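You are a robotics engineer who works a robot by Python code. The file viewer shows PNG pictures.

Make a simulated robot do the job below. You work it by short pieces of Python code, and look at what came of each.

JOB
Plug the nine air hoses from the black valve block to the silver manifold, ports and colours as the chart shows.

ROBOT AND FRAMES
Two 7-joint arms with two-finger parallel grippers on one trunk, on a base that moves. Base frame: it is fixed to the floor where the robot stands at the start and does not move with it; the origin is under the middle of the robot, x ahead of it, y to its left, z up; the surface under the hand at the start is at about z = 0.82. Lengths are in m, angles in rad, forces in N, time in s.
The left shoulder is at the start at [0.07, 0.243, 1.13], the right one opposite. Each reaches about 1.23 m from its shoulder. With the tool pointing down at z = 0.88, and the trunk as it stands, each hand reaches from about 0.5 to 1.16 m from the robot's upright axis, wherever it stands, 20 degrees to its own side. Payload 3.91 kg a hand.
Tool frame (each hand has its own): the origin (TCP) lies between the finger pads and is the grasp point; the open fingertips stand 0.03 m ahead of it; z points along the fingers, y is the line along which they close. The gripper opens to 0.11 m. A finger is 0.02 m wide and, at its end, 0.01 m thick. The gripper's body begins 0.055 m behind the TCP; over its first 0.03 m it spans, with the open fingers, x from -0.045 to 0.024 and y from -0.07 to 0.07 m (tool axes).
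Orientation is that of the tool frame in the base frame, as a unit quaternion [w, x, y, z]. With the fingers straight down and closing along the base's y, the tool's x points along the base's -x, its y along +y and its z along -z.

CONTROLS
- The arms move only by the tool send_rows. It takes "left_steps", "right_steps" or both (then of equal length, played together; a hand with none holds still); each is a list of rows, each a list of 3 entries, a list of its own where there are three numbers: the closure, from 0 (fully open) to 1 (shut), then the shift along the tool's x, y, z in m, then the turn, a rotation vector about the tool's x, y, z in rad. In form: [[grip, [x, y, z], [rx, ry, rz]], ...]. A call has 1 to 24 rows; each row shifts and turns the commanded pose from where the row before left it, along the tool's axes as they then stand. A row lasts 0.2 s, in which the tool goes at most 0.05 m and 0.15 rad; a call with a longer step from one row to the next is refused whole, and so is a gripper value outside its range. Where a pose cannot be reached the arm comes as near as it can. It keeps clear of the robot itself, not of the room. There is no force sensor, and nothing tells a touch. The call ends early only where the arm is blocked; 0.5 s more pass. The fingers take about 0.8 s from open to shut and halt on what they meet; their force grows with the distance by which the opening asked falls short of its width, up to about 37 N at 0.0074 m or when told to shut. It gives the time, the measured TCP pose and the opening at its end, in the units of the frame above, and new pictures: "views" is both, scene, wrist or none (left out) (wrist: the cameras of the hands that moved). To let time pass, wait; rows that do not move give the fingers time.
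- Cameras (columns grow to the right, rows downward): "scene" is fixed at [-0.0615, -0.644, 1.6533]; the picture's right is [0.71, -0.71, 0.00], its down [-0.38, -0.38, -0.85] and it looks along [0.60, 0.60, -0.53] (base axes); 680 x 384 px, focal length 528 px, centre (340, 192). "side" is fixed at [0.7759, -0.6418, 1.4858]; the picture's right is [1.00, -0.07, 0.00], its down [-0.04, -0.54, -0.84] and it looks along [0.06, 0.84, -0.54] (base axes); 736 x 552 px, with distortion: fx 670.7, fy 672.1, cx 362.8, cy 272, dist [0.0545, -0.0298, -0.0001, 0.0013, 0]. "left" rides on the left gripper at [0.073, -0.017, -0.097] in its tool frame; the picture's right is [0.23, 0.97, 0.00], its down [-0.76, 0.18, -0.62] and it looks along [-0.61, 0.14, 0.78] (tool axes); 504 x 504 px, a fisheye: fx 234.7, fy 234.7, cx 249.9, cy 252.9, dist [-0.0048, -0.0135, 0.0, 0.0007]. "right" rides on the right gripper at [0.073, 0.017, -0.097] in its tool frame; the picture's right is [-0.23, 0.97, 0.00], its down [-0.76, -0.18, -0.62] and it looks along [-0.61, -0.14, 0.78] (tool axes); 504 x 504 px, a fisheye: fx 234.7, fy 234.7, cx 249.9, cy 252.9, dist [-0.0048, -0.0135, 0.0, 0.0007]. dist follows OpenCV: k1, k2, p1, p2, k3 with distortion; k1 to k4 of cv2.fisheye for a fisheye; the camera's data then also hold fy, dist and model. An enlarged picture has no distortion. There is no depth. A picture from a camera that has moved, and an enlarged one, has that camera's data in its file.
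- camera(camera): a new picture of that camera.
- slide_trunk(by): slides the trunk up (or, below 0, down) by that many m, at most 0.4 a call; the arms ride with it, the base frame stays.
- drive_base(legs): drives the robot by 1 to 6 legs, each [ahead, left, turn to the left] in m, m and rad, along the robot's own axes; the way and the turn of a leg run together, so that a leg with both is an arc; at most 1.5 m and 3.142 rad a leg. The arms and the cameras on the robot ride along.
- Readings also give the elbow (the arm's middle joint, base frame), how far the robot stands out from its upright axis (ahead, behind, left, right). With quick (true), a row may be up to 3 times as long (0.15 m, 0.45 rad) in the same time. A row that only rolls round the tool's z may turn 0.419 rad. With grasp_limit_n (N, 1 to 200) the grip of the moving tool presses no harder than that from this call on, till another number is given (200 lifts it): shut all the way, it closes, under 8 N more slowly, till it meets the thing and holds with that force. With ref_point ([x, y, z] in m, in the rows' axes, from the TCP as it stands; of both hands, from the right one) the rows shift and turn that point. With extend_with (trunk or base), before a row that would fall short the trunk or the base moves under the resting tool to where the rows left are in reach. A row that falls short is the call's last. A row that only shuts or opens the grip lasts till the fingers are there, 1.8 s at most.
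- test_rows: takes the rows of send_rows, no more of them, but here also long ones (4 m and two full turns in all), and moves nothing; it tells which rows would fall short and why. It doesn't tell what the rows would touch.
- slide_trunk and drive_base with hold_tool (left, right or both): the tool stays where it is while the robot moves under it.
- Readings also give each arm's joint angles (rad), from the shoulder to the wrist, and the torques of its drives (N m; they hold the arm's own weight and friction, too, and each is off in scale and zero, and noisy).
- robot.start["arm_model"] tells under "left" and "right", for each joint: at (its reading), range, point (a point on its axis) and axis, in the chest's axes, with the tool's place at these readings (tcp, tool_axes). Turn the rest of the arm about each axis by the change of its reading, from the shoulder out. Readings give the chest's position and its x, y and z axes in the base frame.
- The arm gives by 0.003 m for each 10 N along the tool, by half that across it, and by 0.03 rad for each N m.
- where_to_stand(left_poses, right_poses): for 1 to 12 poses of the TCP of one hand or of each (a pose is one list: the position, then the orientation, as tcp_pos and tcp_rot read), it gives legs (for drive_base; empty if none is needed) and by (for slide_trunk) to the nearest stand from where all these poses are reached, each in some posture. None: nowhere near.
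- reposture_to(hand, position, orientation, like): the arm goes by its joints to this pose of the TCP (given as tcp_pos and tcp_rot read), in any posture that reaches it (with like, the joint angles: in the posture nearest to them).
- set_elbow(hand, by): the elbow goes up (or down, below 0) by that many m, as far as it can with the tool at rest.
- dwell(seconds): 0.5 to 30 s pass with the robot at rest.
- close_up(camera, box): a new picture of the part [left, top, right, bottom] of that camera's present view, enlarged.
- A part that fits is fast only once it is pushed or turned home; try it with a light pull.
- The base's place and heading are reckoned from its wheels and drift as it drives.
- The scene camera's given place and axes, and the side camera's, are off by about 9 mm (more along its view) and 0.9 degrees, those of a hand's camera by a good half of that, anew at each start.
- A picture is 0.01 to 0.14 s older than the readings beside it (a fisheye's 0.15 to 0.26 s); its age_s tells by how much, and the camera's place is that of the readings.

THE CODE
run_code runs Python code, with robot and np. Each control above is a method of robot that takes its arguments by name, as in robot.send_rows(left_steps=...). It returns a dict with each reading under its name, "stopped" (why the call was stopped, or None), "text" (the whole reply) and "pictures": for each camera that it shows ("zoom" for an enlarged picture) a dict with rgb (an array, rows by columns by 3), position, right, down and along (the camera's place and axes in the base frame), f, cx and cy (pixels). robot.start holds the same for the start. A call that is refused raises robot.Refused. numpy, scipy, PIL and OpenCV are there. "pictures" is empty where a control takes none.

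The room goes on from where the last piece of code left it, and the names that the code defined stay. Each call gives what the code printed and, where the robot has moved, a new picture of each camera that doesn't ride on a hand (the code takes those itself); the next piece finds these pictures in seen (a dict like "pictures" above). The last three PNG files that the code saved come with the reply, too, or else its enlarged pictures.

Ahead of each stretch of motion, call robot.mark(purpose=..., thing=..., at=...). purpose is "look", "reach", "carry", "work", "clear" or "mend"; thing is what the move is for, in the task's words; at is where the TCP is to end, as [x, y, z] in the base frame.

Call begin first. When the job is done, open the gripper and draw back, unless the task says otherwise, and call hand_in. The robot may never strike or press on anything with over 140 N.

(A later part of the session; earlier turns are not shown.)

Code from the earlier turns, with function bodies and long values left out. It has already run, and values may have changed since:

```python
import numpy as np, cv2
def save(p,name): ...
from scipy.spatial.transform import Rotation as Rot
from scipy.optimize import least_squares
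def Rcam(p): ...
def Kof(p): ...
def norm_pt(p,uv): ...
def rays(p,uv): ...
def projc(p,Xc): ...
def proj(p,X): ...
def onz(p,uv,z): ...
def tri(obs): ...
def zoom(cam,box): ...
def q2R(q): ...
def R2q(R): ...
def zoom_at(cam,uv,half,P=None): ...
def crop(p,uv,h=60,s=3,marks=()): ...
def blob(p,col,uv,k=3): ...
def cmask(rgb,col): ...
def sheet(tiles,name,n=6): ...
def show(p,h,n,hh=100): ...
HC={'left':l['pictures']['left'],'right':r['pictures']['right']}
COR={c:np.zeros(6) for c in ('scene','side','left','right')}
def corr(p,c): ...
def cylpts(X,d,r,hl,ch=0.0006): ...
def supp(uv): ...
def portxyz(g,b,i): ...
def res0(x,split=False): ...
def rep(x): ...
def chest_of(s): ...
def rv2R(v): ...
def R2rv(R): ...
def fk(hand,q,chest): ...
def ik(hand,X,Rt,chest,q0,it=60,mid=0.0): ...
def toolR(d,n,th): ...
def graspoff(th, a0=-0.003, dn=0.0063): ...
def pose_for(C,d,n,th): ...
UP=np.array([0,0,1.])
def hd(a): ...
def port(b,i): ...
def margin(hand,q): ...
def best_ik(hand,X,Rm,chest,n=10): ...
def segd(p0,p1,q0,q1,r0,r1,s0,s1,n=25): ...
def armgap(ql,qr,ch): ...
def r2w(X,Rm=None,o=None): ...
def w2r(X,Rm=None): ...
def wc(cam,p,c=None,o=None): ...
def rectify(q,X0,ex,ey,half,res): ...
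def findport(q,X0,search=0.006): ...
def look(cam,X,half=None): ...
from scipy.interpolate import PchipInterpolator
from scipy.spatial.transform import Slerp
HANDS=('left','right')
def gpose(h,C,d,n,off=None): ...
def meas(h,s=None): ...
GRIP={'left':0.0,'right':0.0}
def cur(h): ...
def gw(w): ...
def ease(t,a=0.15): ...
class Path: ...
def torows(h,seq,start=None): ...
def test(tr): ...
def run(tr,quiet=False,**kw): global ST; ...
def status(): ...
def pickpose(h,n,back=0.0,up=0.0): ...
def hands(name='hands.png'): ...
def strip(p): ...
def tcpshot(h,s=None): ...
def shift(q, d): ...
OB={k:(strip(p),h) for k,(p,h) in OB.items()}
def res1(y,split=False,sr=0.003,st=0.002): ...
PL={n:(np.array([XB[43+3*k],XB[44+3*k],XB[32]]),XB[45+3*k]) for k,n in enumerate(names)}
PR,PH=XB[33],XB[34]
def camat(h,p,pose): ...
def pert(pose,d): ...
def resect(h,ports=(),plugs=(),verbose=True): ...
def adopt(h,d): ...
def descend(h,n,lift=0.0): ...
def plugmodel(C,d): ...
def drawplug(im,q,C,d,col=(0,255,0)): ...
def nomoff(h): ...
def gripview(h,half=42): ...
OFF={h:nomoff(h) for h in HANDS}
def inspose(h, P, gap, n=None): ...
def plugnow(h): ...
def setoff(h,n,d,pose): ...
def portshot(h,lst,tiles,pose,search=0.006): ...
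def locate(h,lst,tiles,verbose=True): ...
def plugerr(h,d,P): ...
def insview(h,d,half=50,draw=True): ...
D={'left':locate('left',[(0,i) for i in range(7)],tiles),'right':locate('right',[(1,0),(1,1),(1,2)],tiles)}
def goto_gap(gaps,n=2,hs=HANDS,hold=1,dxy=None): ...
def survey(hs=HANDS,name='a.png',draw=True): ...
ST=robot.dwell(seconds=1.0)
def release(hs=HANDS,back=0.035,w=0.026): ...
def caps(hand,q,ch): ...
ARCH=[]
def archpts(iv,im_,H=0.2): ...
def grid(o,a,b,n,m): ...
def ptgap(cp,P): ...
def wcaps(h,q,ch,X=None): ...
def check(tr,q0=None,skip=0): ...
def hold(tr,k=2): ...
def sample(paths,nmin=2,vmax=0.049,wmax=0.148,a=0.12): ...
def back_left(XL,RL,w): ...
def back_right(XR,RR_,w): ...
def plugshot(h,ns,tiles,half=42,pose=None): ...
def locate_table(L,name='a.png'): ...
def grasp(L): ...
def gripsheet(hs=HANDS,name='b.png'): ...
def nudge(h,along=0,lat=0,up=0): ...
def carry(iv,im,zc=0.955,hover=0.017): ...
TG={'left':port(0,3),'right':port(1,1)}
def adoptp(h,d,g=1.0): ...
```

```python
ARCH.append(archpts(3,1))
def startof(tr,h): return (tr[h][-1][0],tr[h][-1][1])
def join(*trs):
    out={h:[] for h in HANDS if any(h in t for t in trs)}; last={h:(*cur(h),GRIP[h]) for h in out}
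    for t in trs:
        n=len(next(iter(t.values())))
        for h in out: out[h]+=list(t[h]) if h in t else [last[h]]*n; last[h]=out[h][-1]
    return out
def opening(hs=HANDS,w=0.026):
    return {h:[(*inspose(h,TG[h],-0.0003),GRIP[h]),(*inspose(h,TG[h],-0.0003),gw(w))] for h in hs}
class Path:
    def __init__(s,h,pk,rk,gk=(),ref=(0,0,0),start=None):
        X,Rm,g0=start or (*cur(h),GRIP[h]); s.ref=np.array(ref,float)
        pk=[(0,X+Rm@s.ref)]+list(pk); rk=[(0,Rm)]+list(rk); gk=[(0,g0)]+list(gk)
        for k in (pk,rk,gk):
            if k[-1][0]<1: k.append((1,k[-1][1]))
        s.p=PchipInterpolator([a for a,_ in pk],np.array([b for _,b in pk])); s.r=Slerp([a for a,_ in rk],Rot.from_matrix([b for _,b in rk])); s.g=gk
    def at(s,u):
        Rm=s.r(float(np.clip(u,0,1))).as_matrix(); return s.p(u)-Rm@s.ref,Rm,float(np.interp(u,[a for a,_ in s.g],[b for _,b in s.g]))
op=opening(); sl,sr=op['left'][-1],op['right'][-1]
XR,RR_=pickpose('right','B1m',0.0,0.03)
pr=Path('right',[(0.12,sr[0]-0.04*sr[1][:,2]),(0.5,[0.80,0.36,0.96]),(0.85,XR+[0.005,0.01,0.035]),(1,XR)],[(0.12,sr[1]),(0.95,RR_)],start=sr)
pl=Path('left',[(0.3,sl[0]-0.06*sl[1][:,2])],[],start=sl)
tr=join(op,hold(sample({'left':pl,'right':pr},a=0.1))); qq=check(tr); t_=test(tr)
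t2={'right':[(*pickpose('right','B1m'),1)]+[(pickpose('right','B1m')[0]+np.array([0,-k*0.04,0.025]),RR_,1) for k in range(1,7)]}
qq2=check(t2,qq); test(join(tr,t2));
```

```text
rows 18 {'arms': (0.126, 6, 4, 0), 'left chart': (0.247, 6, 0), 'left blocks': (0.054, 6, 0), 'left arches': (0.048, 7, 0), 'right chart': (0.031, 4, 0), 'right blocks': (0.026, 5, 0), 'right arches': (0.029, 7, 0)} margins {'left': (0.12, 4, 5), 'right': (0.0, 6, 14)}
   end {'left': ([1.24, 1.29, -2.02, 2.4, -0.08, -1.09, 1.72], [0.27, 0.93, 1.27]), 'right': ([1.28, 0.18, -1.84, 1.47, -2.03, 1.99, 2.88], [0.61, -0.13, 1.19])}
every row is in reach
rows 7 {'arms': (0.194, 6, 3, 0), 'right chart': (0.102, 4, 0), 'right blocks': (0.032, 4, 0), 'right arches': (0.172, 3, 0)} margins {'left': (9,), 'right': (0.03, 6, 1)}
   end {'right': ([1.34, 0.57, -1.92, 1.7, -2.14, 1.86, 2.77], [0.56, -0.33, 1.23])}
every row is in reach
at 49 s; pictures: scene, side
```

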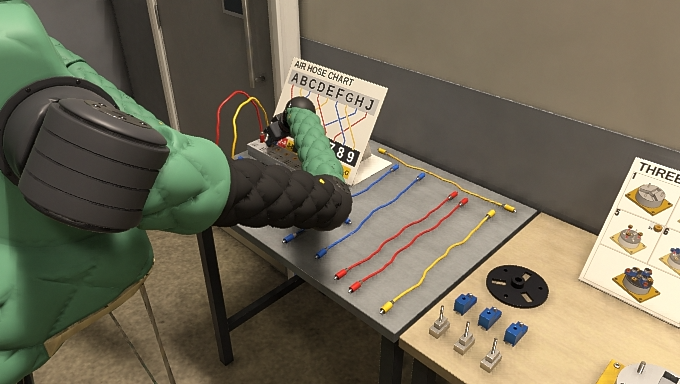

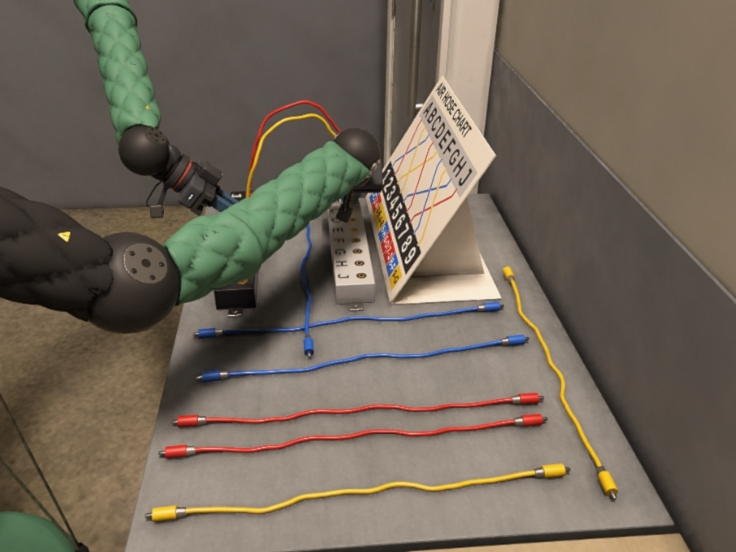

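```python
def dvec(yaw,pit): return np.array([np.cos(yaw)*np.cos(pit),np.sin(yaw)*np.cos(pit),np.sin(pit)])
def fitplug(obs,C0,yaw0,sz=0.002,sp=0.1):
    # obs: (camera in the world, hull, sigma px)
    def f(v):
        r_=[(v[2]-0.8282)/sz,v[4]/sp]
        for q,hh,s in obs: r_+=list((supp(proj(q,cylpts(v[:3],dvec(v[3],v[4]),PR,PH)))-supp(hh))/s)
        return np.array(r_)
    s=least_squares(f,np.r_[C0,yaw0,0],x_scale=[.001,.001,.001,.03,.03]); s=least_squares(f,s.x,x_scale=[.001,.001,.001,.03,.03],loss='soft_l1')
    v=s.x; print('plug',v[:3].round(4),'yaw %.1f pitch %.1f rms %.2f'%(np.degrees(v[3]),np.degrees(v[4]),np.sqrt(np.mean(s.fun[2:]**2)))); return v
for n in ('B1m','B2n','R2n'):
    fitplug([(corr(p,COR[c]),hh,1.5) for (c,m),(p,hh) in OB.items() if m==n],*PL[n])
robot.mark(purpose='clear',thing='yellow air hose 4-B',at=[float(v) for v in tr['left'][-1][0]])
run({h:s[:2] for h,s in tr.items()},quiet=True)
robot.mark(purpose='reach',thing='near plug of the blue air hose for 1-C',at=[float(v) for v in XR])
run({h:s[2:] for h,s in tr.items()}); hands()
```

```text
plug [0.7516 0.1687 0.8286] yaw -86.3 pitch -6.9 rms 1.14
plug [0.5936 0.2141 0.8275] yaw 185.3 pitch 0.9 rms 0.44
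plug [0.5915 0.0247 0.828 ] yaw 182.1 pitch 1.1 rms 0.37
t=53.9 left tcp [0.5722 0.5096 0.9265] d(mm) [ 1.3 -1.  -1.8] drot [ 0.003 -0.     0.004] w 0.0261 q [1.25, 1.3, -2.04, 2.41, -0.09, -1.1, 1.73]
t=53.9 right tcp [0.7497 0.1879 0.8801] d(mm) [-0.9  1.  -0.1] drot [ 0.     0.001 -0.004] w 0.0262 q [1.38, 0.16, -1.96, 1.5, -1.91, 1.91, 2.94]
at 54 s; pictures: scene, side, hands.png
```

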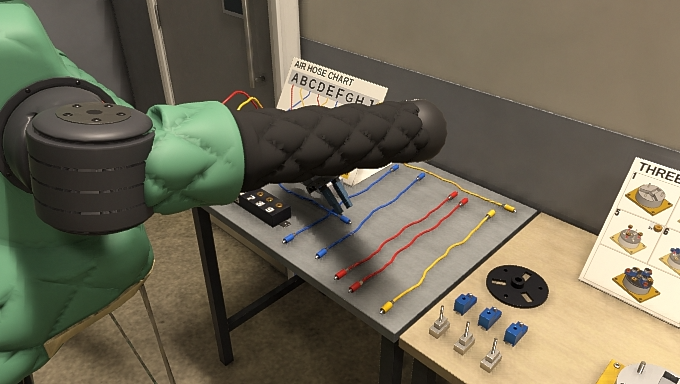

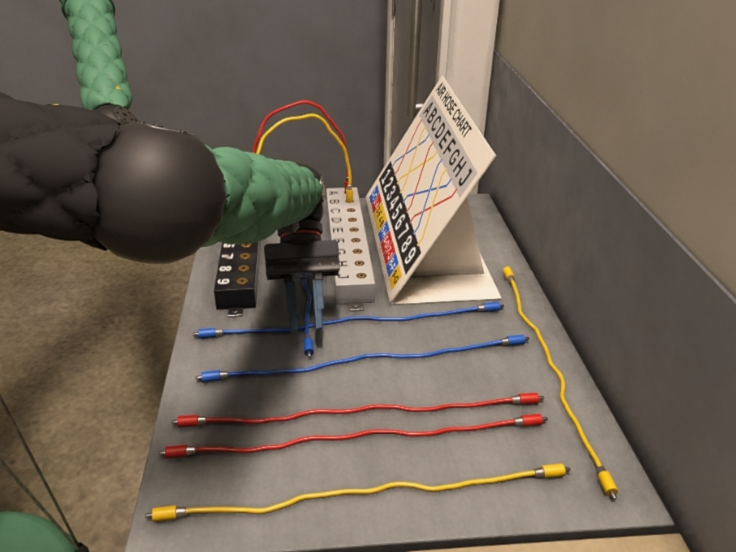

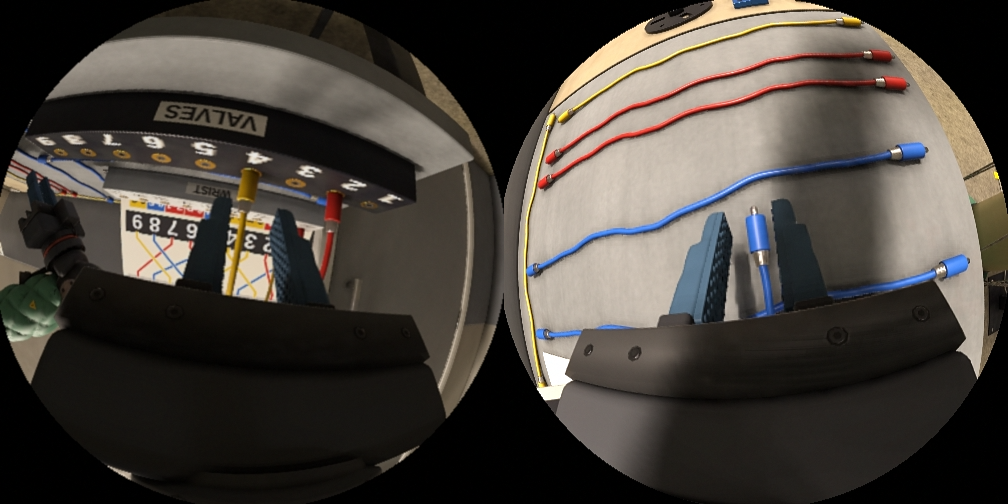

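```python
locate_table({'right':['B3n','B2n','R2n','R3n']},'b.png')
def plugobs(cam,C,col,pose=None,half=None):
    if cam in HANDS:
        if HC.get(cam) is None: HC[cam]=robot.camera(camera=cam)['pictures'][cam]
        p=zoom_at(cam,proj(camat(cam,HC[cam],pose),C)[0],half or 42); q=camat(cam,p,pose)
    else:
        p=look(cam,C); q=wc(cam,p)
    return q,blob(p,col,proj(q,C)[0],k=5 if cam in HANDS else 3),(4.0 if cam in HANDS else 1.2)
def showfit(obs,v,name='a.png'):
    tiles=[]
    for q,hh,s in obs:
        pr=proj(q,cylpts(v[:3],dvec(v[3],v[4]),PR,PH)); half=int(np.ptp(pr,axis=0).max()*0.95); k=400/(2*half); u=np.round(pr.mean(0))
        qq=dict(q); im=cv2.resize(cv2.copyMakeBorder(q['rgb'],half,half,half,half,0)[int(u[1]):int(u[1])+2*half,int(u[0]):int(u[0])+2*half],(400,400),interpolation=cv2.INTER_CUBIC)
        im=(255*(im/255.)**0.75).astype(np.uint8)
        qq['f']=q['f']*k; qq['cx']=(q['cx']-u[0]+half+.5)*k-.5; qq['cy']=(q['cy']-u[1]+half+.5)*k-.5
        drawplug(im,qq,v[:3],dvec(v[3],v[4])); tiles.append(im)
    save(np.hstack(tiles),name)
C=PL['B1m'][0]
obs=[plugobs('right',C,'B',pert(cur('right'),D['right'])),plugobs('side',C,'B'),plugobs('scene',C,'B')]
v=fitplug(obs,*PL['B1m']); showfit(obs,v)
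```

```text
right true-cmd: rot [ 0.0007  0.0013 -0.0027] mm [0.1 0.5 3. ] rms 0.44
plug [0.7519 0.1686 0.8289] yaw -87.6 pitch -4.7 rms 1.18
at 54 s; pictures: b.png, a.png
```

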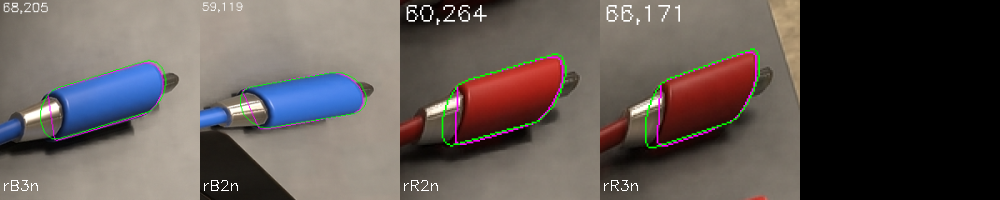

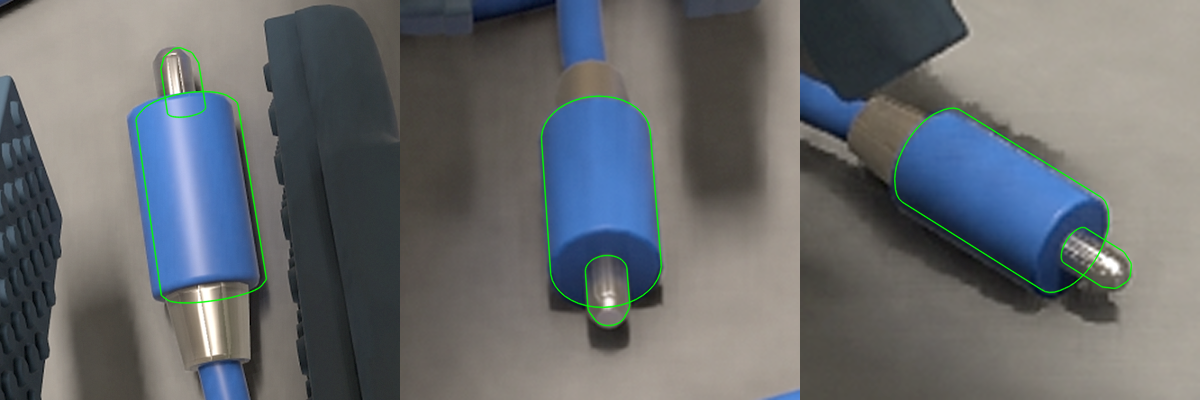

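```python
PIT={n:0.0 for n in PL}
v=fitplug(obs[1:]+[(corr(p,COR[c]),hh,1.5) for (c,m),(p,hh) in OB.items() if m=='B1m' and c in HANDS],*PL['B1m'])
PL['B1m']=(v[:3],v[3]); PIT['B1m']=v[4]
def pd(n): return dvec(PL[n][1],PIT[n])
def pn(n): return dvec(PL[n][1],PIT[n]+np.pi/2)
def pickpose(h,n,back=0.0,up=0.0): return gpose(h,PL[n][0]-back*hd(PL[n][1])+up*UP,pd(n),pn(n))
def resect(h,ports=(),plugs=(),verbose=True):
    P0=cur(h); Pm=meas(h); dm=np.r_[R2rv(Pm[1]@P0[1].T),Pm[0]-P0[0]]
    def f(d):
        r_=list(d/np.array([0.005]*3+[0.003]*3))+list((d-dm)/np.array([0.002]*3+[0.0015]*3))
        for p,b,i,uv in ports: r_+=list((proj(camat(h,p,pert(P0,d)),port(b,i))[0]-uv)/1.5)
        for p,n,hh in plugs: r_+=list((supp(proj(camat(h,p,pert(P0,d)),cylpts(PL[n][0],pd(n),PR,PH)))-supp(hh))/7.0)
        return np.array(r_)
    s=least_squares(f,np.zeros(6),x_scale=0.001,loss='soft_l1'); d=s.x
    if verbose: print(h,'true-cmd: rot',d[:3].round(4),'mm',(d[3:]*1000).round(1),'rms',np.sqrt(np.mean(s.fun[12:]**2)).round(2))
    return d
def setoff(h,n,d,pose):
    X,Rm=pert(pose,d); c=Rm.T@(PL[n][0]-X); a=Rm.T@pd(n); c[1]=0; a[1]=0; OFF[h]=(c,a/np.linalg.norm(a))
    c0,a0=nomoff(h); n0=np.array([a0[2],0,-a0[0]]); print(h,'plug in hand: along %.1f up %.1f mm, tilt %.3f'%((c-c0)@a0*1000,(c-c0)@n0*1000,OFF[h][1]@n0))
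locate_table({'right':['B1m','B3n','B2n','B3f','R2f']},'b.png')
```

```text
plug [0.7517 0.1688 0.8286] yaw -86.9 pitch -6.4 rms 1.19
right true-cmd: rot [-0.0001  0.0013 -0.0027] mm [-1.1  0.8  1.9] rms 0.54
at 54 s; pictures: b.png
```

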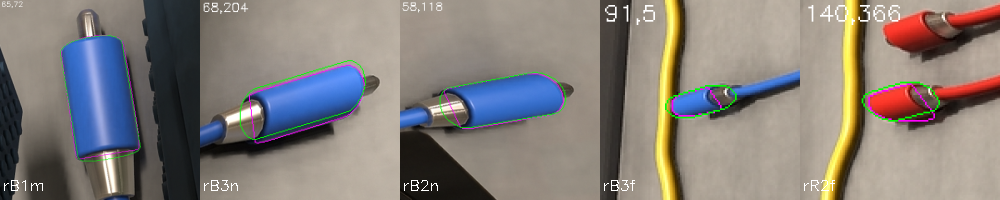

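```python
PIT['B1m']=np.radians(-5.8); PL['B1m'][0][2]=0.8288
adoptp('right',D['right'],0.85)
tr=grasp({'right':'B1m'}); check(tr); t_=test(tr)
if 'every row' in t_['text']:
    robot.mark(purpose='reach',thing='near plug of the blue air hose for 1-C',at=[float(v) for v in tr['right'][-1][0]])
    run(tr)
    locate_table({'right':['B3n','B2n','B3f','R2f','R2n']})
    setoff('right','B1m',D['right'],cur('right')); gripsheet(('right',))
    save(np.hstack([look('scene',PL['B1m'][0])['rgb'][:,140:540],look('side',PL['B1m'][0])['rgb'][84:468,168:568]]),'c.png')
```

```text
rows 6 {'arms': (0.206, 4, 3, 0), 'right chart': (0.108, 4, 3), 'right blocks': (0.044, 4, 3), 'right arches': (0.175, 3, 0)} margins {'left': (9,), 'right': (0.08, 7, 0)}
   end {'right': ([1.34, 0.18, -1.94, 1.47, -1.93, 1.81, 2.91], [0.62, -0.13, 1.21])}
every row is in reach
t=55.6 left tcp [0.5721 0.5093 0.9265] d(mm) [ 1.2 -1.3 -1.8] drot [ 0.003 -0.     0.004] w 0.0261 q [1.25, 1.3, -2.04, 2.41, -0.09, -1.1, 1.73]
t=55.6 right tcp [0.7532 0.1849 0.8526] d(mm) [ 2.3  0.3 -0.2] drot [-0.001  0.004 -0.004] w 0.0133 q [1.39, 0.17, -2.0, 1.49, -1.88, 1.78, 2.94]
right true-cmd: rot [-0.001   0.0054 -0.0042] mm [ 2.3 -0.1 -1. ] rms 0.68
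right plug in hand: along -0.3 up 0.6 mm, tilt -0.001
at 56 s; pictures: scene, side, a.png, b.png, c.png
```

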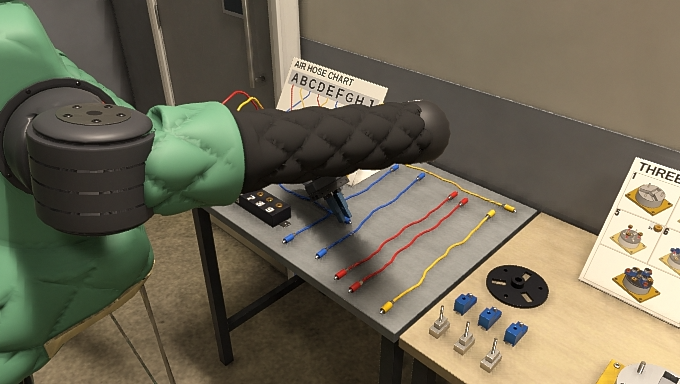

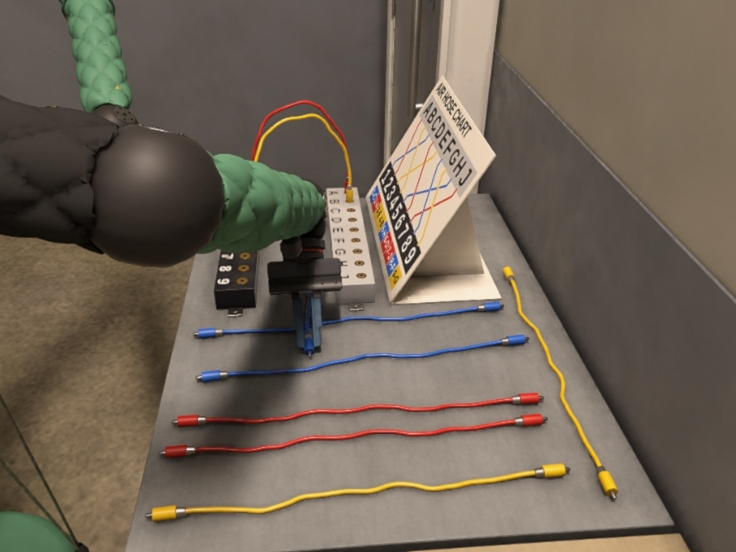

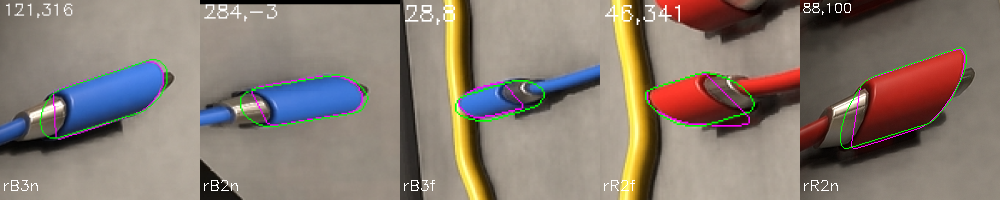

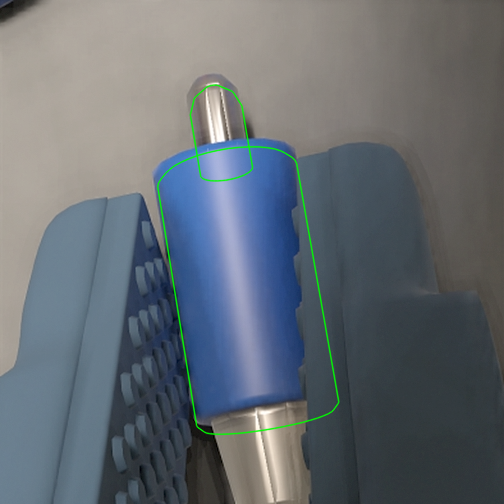

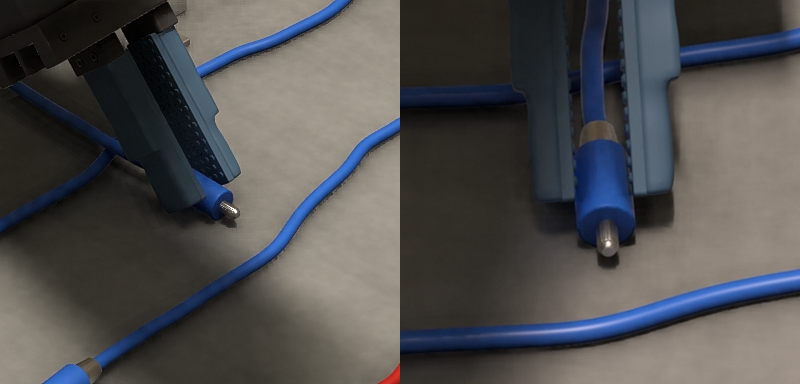

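```python
nudge('right',1.1,0.0)
def overlay3(h,d,cams=('side','scene'),name='a.png',extra=()):
    X,Rm=pert(cur(h),d); C=X+Rm@OFF[h][0]; a=Rm@OFF[h][1]; tiles=[]; w=ST[h+'_width']/2+0.0009
    qs=[camat(h,gripview(h)[0],(X,Rm))]+[wc(c,look(c,C)) for c in cams]+list(extra)
    for q in qs:
        pr=proj(q,cylpts(C,a,PR,PH)); half=int(np.ptp(pr,axis=0).max()*0.95); k=400/(2*half); u=np.round(pr.mean(0))
        qq=dict(q); im=cv2.resize(cv2.copyMakeBorder(q['rgb'],half,half,half,half,0)[int(u[1]):int(u[1])+2*half,int(u[0]):int(u[0])+2*half],(400,400),interpolation=cv2.INTER_CUBIC)
        im=(255*(im/255.)**0.65).astype(np.uint8)
        qq['f']=q['f']*k; qq['cx']=(q['cx']-u[0]+half+.5)*k-.5; qq['cy']=(q['cy']-u[1]+half+.5)*k-.5
        drawplug(im,qq,C,a)
        for yy in (w,-w):
            P=np.array([[-.0097,yy,0.015],[-.0097,yy,.03],[.0097,yy,.03],[.0097,yy,0.015]])@Rm.T+X
            cv2.polylines(im,[np.round(proj(qq,P)*8).astype(np.int32)],False,(255,0,255),1,cv2.LINE_AA,3)
        tiles.append(im)
    save(np.hstack(tiles),name)
overlay3('right',D['right'])
```

```text
at 56 s; pictures: a.png
```

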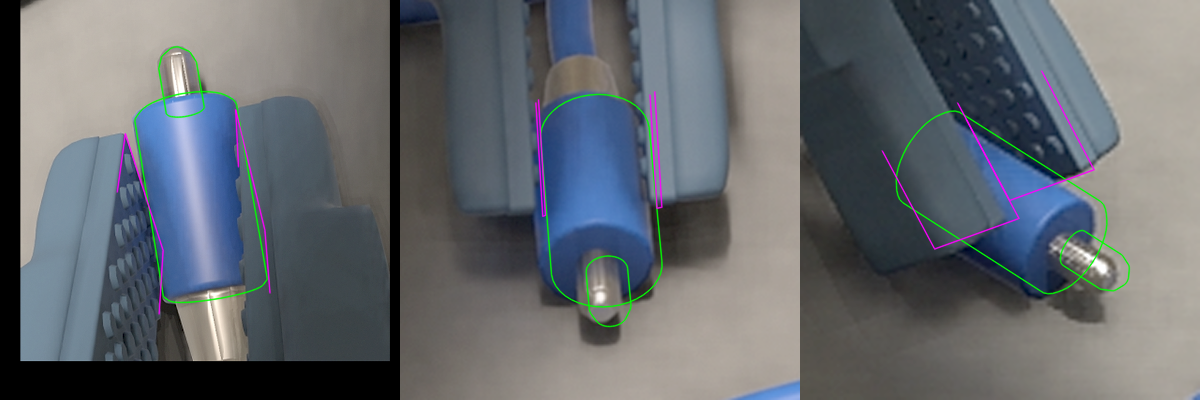

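```python
C0=plugnow('right'); Rr=cur('right')[1]
Cd=np.array([0.755,-0.065,0.852])
pr=Path('right',[(0.1,C0+[0,-0.008,0.018]),(0.2,[0.753,C0[1]-0.06,0.852]),(0.62,Cd)],[],ref=OFF['right'][0])
PL['B1p']=(np.array([0.753,0.40,0.8282]),np.pi/2)
XL,RL=pickpose('left','B1p',0.0,0.045)
pl=Path('left',[(0.15,cur('left')[0]+[0,-0.01,0.01]),(0.5,[0.60,0.41,0.965]),(0.85,XL+[-0.02,0.0,0.04]),(1,XL)],[(0.15,cur('left')[1]),(0.97,RL)],[(0.5,gw(0.027))])
tr=hold(sample({'left':pl,'right':pr},a=0.1)); qq=check(tr); t_=test(tr)
check({'left':[(*pickpose('left','B1p'),0)]},qq);
```

```text
rows 20 {'arms': (0.105, 3, 3, 17), 'left chart': (0.115, 4, 17), 'left blocks': (0.065, 7, 17), 'left arches': (0.086, 4, 5), 'right chart': (0.114, 4, 0), 'right blocks': (0.054, 7, 0), 'right arches': (0.19, 3, 0)} margins {'left': (0.09, 4, 2), 'right': (0.07, 7, 0)}
   end {'left': ([1.62, 0.45, -2.26, 1.72, 1.33, -1.58, -0.23], [0.6, 0.62, 1.35]), 'right': ([1.48, 0.54, -2.09, 1.72, -1.99, 1.67, 2.82], [0.58, -0.32, 1.29])}
every row is in reach
rows 1 {'arms': (0.106, 3, 3, 0), 'left chart': (0.093, 4, 0), 'left blocks': (0.021, 4, 0), 'left arches': (0.095, 2, 0)} margins {'left': (0.29, 3, 0), 'right': (9,)}
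   end {'left': ([1.57, 0.42, -2.27, 1.66, 1.3, -1.55, -0.23], [0.61, 0.61, 1.32])}
at 56 s; pictures: scene, side
```

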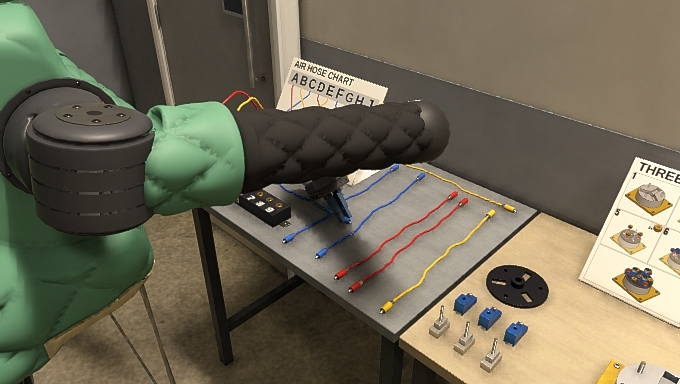

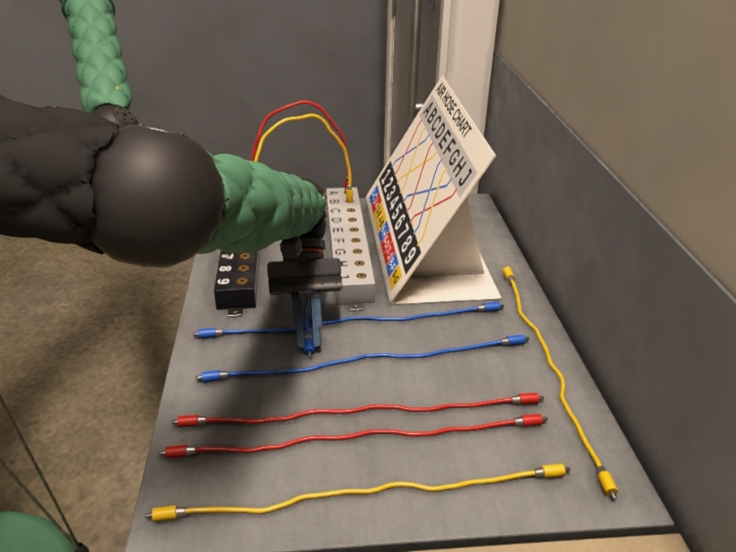

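```python
robot.mark(purpose='reach',thing='other plug of the blue air hose for 1-C, drawn out from under the fitted hoses',at=[float(v) for v in XL])
run(tr); hands()
```

```text
t=59.8 left tcp [0.7535 0.3824 0.8962] d(mm) [ 0.5 -1.  -0.1] drot [-0.001 -0.     0.005] w 0.0261 q [1.63, 0.47, -2.24, 1.75, 1.32, -1.6, -0.22]
t=59.8 right tcp [ 0.7539 -0.0493  0.8742] d(mm) [-0.2 -0.9 -1. ] drot [ 0.     0.004 -0.001] w 0.0132 q [1.49, 0.55, -2.09, 1.74, -1.99, 1.69, 2.84]
at 60 s; pictures: scene, side, hands.png
```

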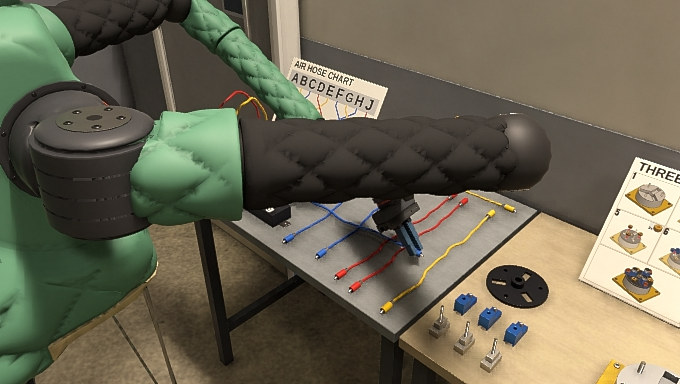

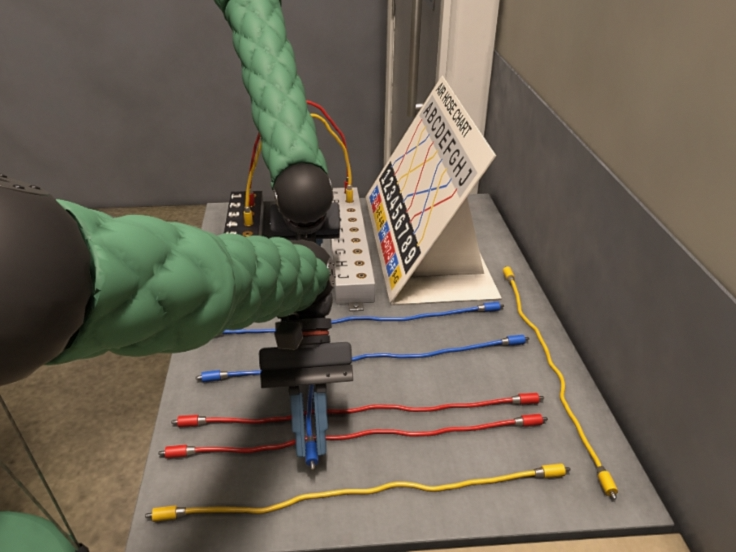

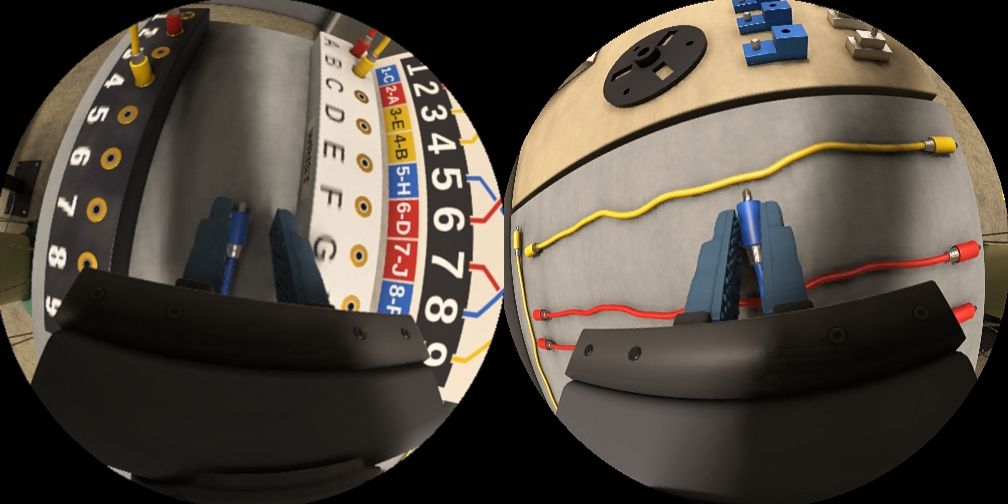

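```python
tiles=[]; D['left']=locate('left',[(0,4),(0,5),(0,6),(1,2),(1,3),(1,4),(1,5),(1,6)],tiles); sheet(tiles,'b.png',8)
obs=[plugobs('left',PL['B1p'][0],'B',pert(cur('left'),D['left']))]
v=fitplug(obs,*PL['B1p'],sz=0.0003,sp=0.02); showfit(obs,v)
```

```text
left true-cmd: rot [-0.0015  0.0003  0.0047] mm [-0.4 -1.3 -0.1] rms 0.17
  res [[0.0, -0.4], [0.2, -0.1], [-0.1, 0.3], [-0.4, 0.2], [-0.5, 0.0], [-0.2, -0.2], [0.1, 0.0], [0.5, 0.2]]
plug [0.7487 0.398  0.8284] yaw 90.0 pitch -0.2 rms 6.14
at 60 s; pictures: b.png, a.png
```

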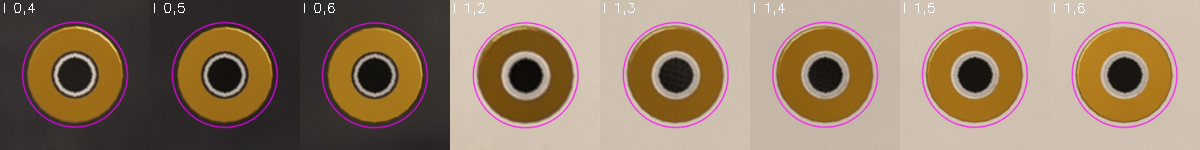

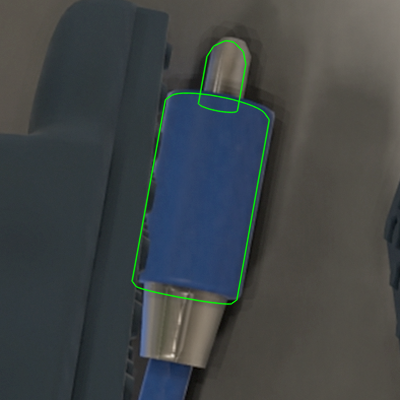

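```python
def cmask(rgb,col):
    x=rgb.astype(np.float32)+2; r,g,b=x[...,0],x[...,1],x[...,2]
    if col=='B': m=(b>1.3*r)&(b>1.25*g)&(b>40)
    elif col=='R': m=(r>1.6*g)&(r>1.6*b)&(r>35)
    else: m=(r>2.3*b)&(g>1.75*b)&(r>50)&(g>0.55*r)
    return m.astype(np.uint8)
obs=[plugobs('left',PL['B1p'][0],'B',pert(cur('left'),D['left']))]
v=fitplug(obs,*PL['B1p'],sz=0.0003,sp=0.02); showfit(obs,v)
```

```text
plug [0.7488 0.3978 0.8284] yaw 89.0 pitch -0.2 rms 6.01
at 60 s; pictures: a.png
```

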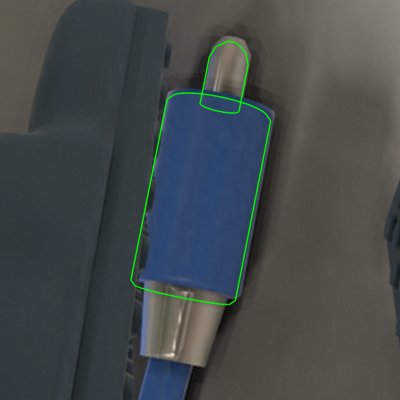

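```python
PL['B1p']=(np.array([0.7493,0.3983,0.8282]),np.radians(89.5))
adoptp('left',D['left'],0.8)
tr=grasp({'left':'B1p'}); check(tr); t_=test(tr)
if 'every row' in t_['text']:
    robot.mark(purpose='reach',thing='other plug of the blue air hose for 1-C',at=[float(v) for v in tr['left'][-1][0]])
    run(tr)
    tiles=[]; D['left']=locate('left',[(0,4),(0,5),(0,6),(1,3),(1,4),(1,5),(1,6)],tiles); sheet(tiles,'a.png',8)
    setoff('left','B1p',D['left'],cur('left')); gripsheet()
```

```text
rows 6 {'arms': (0.105, 3, 3, 1), 'left chart': (0.097, 4, 3), 'left blocks': (0.022, 4, 3), 'left arches': (0.094, 2, 3)} margins {'left': (0.3, 3, 2), 'right': (9,)}
   end {'left': ([1.56, 0.44, -2.26, 1.69, 1.28, -1.56, -0.22], [0.61, 0.61, 1.32])}
every row is in reach
t=61.4 left tcp [0.7522 0.3832 0.8522] d(mm) [3.  1.5 0.6] drot [-0.001  0.     0.004] w 0.013 q [1.54, 0.47, -2.21, 1.71, 1.25, -1.61, -0.22]
t=61.4 right tcp [ 0.7541 -0.0493  0.8739] d(mm) [ 0.  -0.9 -1.3] drot [-0.002  0.005 -0.003] w 0.0132 q [1.49, 0.55, -2.08, 1.75, -1.98, 1.69, 2.84]
left true-cmd: rot [-0.0014  0.0002  0.0053] mm [ 0.2  1.  -1.1] rms 0.19
  res [[0.0, -0.0], [0.1, -0.0], [-0.2, 0.5], [-0.3, 0.4], [-0.4, -0.1], [-0.1, -0.1], [0.4, -0.3]]
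left plug in hand: along -1.0 up 0.8 mm, tilt 0.001
at 61 s; pictures: scene, side, a.png, b.png
```

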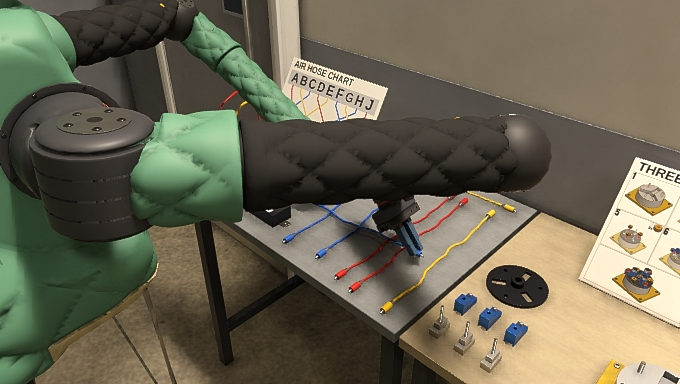

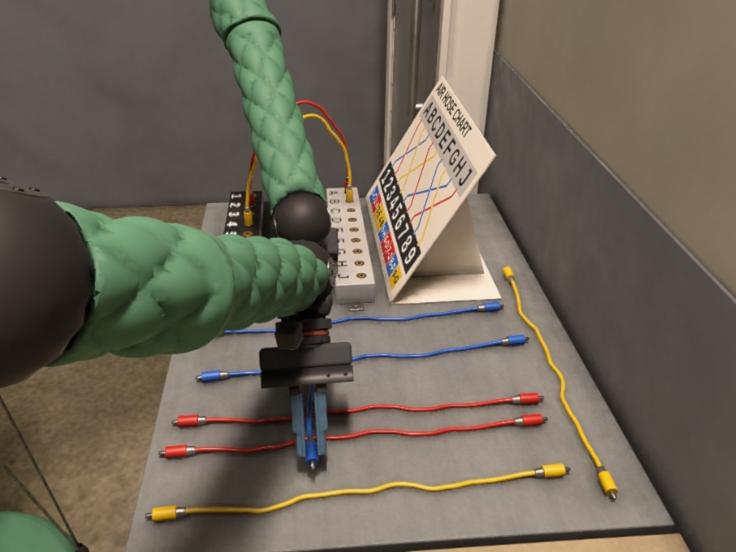

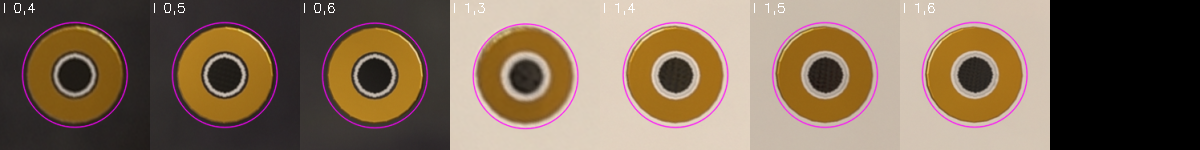

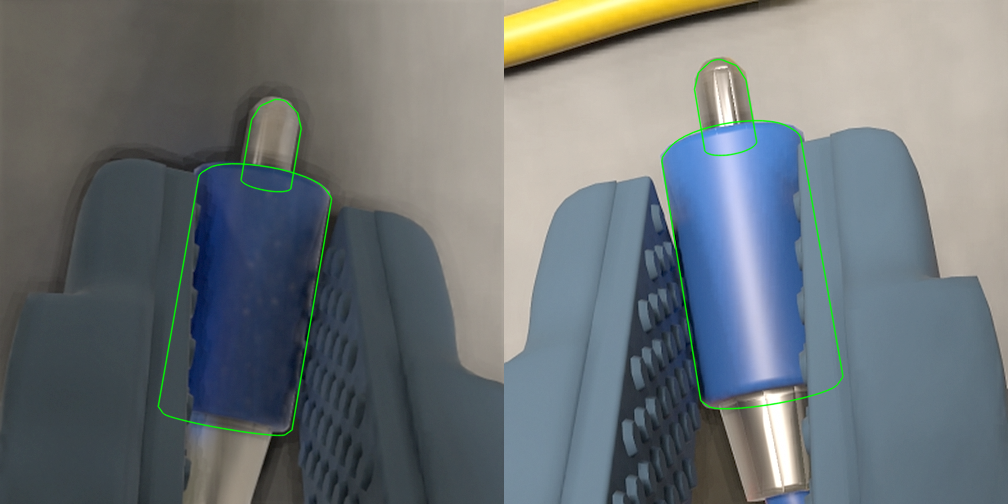

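```python
nudge('left',0.3,-0.2)
TG={'left':port(0,0),'right':port(1,2)}; HOV=0.019
L0,R0=plugnow('left'),plugnow('right'); Le,Re=TG['left']+(PH+HOV)*UP,TG['right']+(PH+HOV)*UP
pl=Path('left',[(0.13,[0.745,0.392,0.88]),(0.42,[0.645,0.39,0.975]),(0.62,[0.585,0.48,0.985]),(0.82,[0.607,0.622,0.97]),(0.92,Le+[-0.005,0,0.035]),(1,Le)],[(0.04,cur('left')[1]),(0.62,inspose('left',TG['left'],HOV)[1])],ref=OFF['left'][0])
pr=Path('right',[(0.13,[0.757,-0.04,0.885]),(0.42,[0.80,0.14,0.96]),(0.62,[0.83,0.36,0.98]),(0.82,[0.84,0.53,0.965]),(0.92,Re+[0,-0.002,0.035]),(1,Re)],[(0.02,cur('right')[1]),(0.6,inspose('right',TG['right'],HOV)[1])],ref=OFF['right'][0])
tr=hold(sample({'left':pl,'right':pr},a=0.08)); check(tr); t_=test(tr)
def hoseinfo(tr,k=3):
    for i in range(0,len(tr['left']),k):
        a=tr['left'][i][0]+tr['left'][i][1]@OFF['left'][0]; b=tr['right'][i][0]+tr['right'][i][1]@OFF['right'][0]; print(i,a.round(3),b.round(3),np.linalg.norm(a-b).round(3),(tr['left'][i][1]@OFF['left'][1]).round(2),(tr['right'][i][1]@OFF['right'][1]).round(2))
hoseinfo(tr)
```

```text
ik short left 14 0.004
ik short left 15 0.003
rows 24 {'arms': (0.101, 3, 3, 0), 'left chart': (0.102, 4, 0), 'left blocks': (0.031, 4, 0), 'left arches': (0.06, 4, 21), 'right chart': (0.04, 4, 21), 'right blocks': (0.046, 5, 21), 'right arches': (0.065, 7, 20)} margins {'left': (0.0, 4, 14), 'right': (0.18, 7, 0)}
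   end {'left': ([1.23, 1.46, -1.96, 2.22, -0.05, -0.76, 1.65], [0.19, 0.94, 1.3]), 'right': ([1.17, -0.0, -1.54, 1.11, -1.5, 0.74, 2.48], [0.6, -0.04, 1.13])}
left hand would fall short: row 15 (row 15: joint 4 at its end (1 is at the shoulder); short by 0.006 m and 0.035 rad; another posture of the arm reaches the last pose; with extend_with the robot looks for a place from which the rows are in reach)
0 [0.749 0.396 0.838] [ 0.755 -0.063  0.858] 0.46 [0.01 1.   0.  ] [ 0.05 -0.99 -0.11]
3 [0.744 0.392 0.885] [ 0.758 -0.036  0.889] 0.428 [-0.18  0.95 -0.23] [ 0.04 -0.91 -0.41]
6 [0.708 0.391 0.935] [0.773 0.026 0.924] 0.371 [-0.31  0.79 -0.53] [ 0.03 -0.75 -0.67]
9 [0.656 0.39  0.971] [0.795 0.116 0.955] 0.308 [-0.32  0.54 -0.78] [ 0.02 -0.51 -0.86]
12 [0.61  0.417 0.982] [0.816 0.237 0.973] 0.274 [-0.19  0.25 -0.95] [ 0.01 -0.22 -0.98]
15 [0.585 0.49  0.985] [0.831 0.376 0.98 ] 0.271 [ 0.  0. -1.] [-0. -0. -1.]
18 [0.604 0.616 0.973] [0.84  0.521 0.968] 0.255 [ 0.  0. -1.] [-0. -0. -1.]
21 [0.639 0.631 0.892] [0.84  0.553 0.892] 0.215 [ 0.  0. -1.] [-0. -0. -1.]
at 61 s; pictures: scene, side
```

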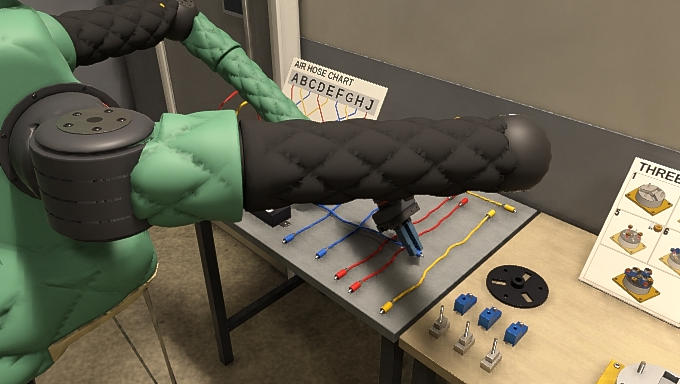

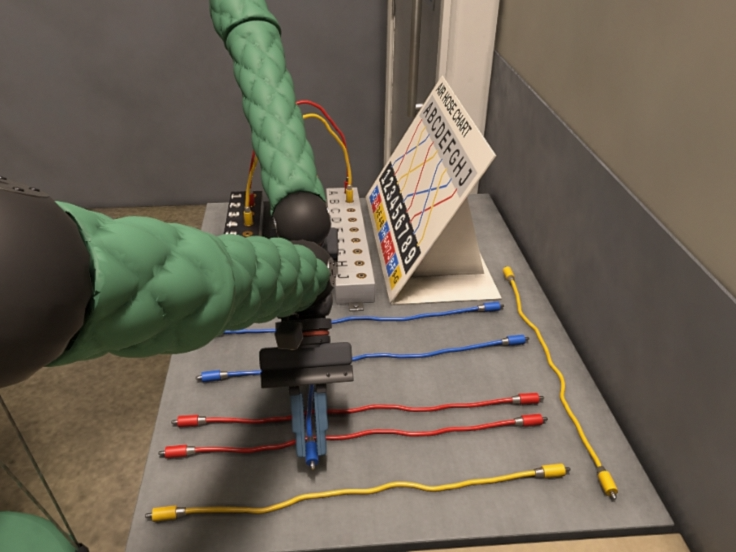

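```python
pl=Path('left',[(0.13,[0.745,0.392,0.88]),(0.42,[0.65,0.39,0.965]),(0.62,[0.598,0.48,0.975]),(0.82,[0.612,0.622,0.965]),(0.92,Le+[-0.005,0,0.035]),(1,Le)],[(0.04,cur('left')[1]),(0.76,inspose('left',TG['left'],HOV)[1])],ref=OFF['left'][0])
tr=hold(sample({'left':pl,'right':pr},a=0.08)); check(tr); t_=test(tr); hoseinfo(tr)
if 'every row' in t_['text']:
    robot.mark(purpose='carry',thing='blue air hose to valve port 1 and manifold port C',at=[float(v) for v in inspose('left',TG['left'],0)[0]])
    run(tr)
    LST={'left':[(0,i) for i in (0,2,4,5,6)],'right':[(1,2),(1,3),(1,4)]}
    survey()
```

```text
rows 22 {'arms': (0.102, 3, 3, 0), 'left chart': (0.102, 4, 0), 'left blocks': (0.032, 4, 0), 'left arches': (0.06, 4, 19), 'right chart': (0.04, 4, 19), 'right blocks': (0.046, 5, 19), 'right arches': (0.065, 7, 18)} margins {'left': (0.05, 4, 13), 'right': (0.18, 7, 0)}
   end {'left': ([1.29, 1.45, -2.03, 2.22, -0.05, -0.76, 1.66], [0.19, 0.94, 1.3]), 'right': ([1.17, -0.0, -1.54, 1.11, -1.5, 0.74, 2.48], [0.6, -0.04, 1.13])}
every row is in reach
0 [0.749 0.396 0.84 ] [ 0.755 -0.063  0.858] 0.459 [0.01 1.   0.  ] [ 0.05 -0.99 -0.11]
3 [0.74  0.392 0.894] [ 0.759 -0.027  0.896] 0.419 [-0.18  0.96 -0.23] [ 0.04 -0.89 -0.46]
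6 [0.688 0.39  0.945] [0.782 0.06  0.938] 0.343 [-0.31  0.8  -0.52] [ 0.03 -0.66 -0.75]
9 [0.636 0.397 0.968] [0.807 0.181 0.966] 0.275 [-0.32  0.56 -0.77] [ 0.01 -0.34 -0.94]
12 [0.6   0.463 0.975] [0.827 0.329 0.979] 0.264 [-0.23  0.32 -0.92] [ 0.   -0.02 -1.  ]
15 [0.603 0.57  0.972] [0.837 0.47  0.975] 0.255 [-0.05  0.05 -1.  ] [-0. -0. -1.]
18 [0.638 0.631 0.907] [0.84  0.553 0.907] 0.216 [ 0.  0. -1.] [-0. -0. -1.]
21 [0.639 0.631 0.892] [0.84  0.553 0.892] 0.215 [ 0.  0. -1.] [-0. -0. -1.]
t=66.9 left tcp [0.6164 0.6328 0.908 ] d(mm) [-0.3  2.   0.2] drot [-0.003 -0.001 -0.003] w 0.013 q [1.25, 1.46, -1.98, 2.24, -0.06, -0.77, 1.65]
t=66.9 right tcp [0.8415 0.531  0.91  ] d(mm) [ 1.4 -0.9 -0.8] drot [0.002 0.005 0.002] w 0.0133 q [1.16, 0.02, -1.52, 1.14, -1.51, 0.74, 2.48]
left true-cmd: rot [-0.003  -0.001  -0.0024] mm [-1.6  1.4 -0.8] rms 0.25
  res [[0.4, -0.3], [-0.7, -0.0], [0.4, 0.4], [-0.1, 0.2], [0.1, 0.2]]
left tip-port mm [-1.5  1.2  9.2] shoulder gap 18.2 axis [ 0.001 -0.003 -1.   ]
right true-cmd: rot [0.0017 0.0048 0.0018] mm [ 0.1 -0.1 -0.9] rms 0.1
  res [[-0.2, -0.2], [0.1, 0.2], [0.2, -0.0]]
right tip-port mm [-0.2 -0.   9.1] shoulder gap 18.1 axis [-0.005  0.002 -1.   ]
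at 67 s; pictures: scene, side, a.png
```

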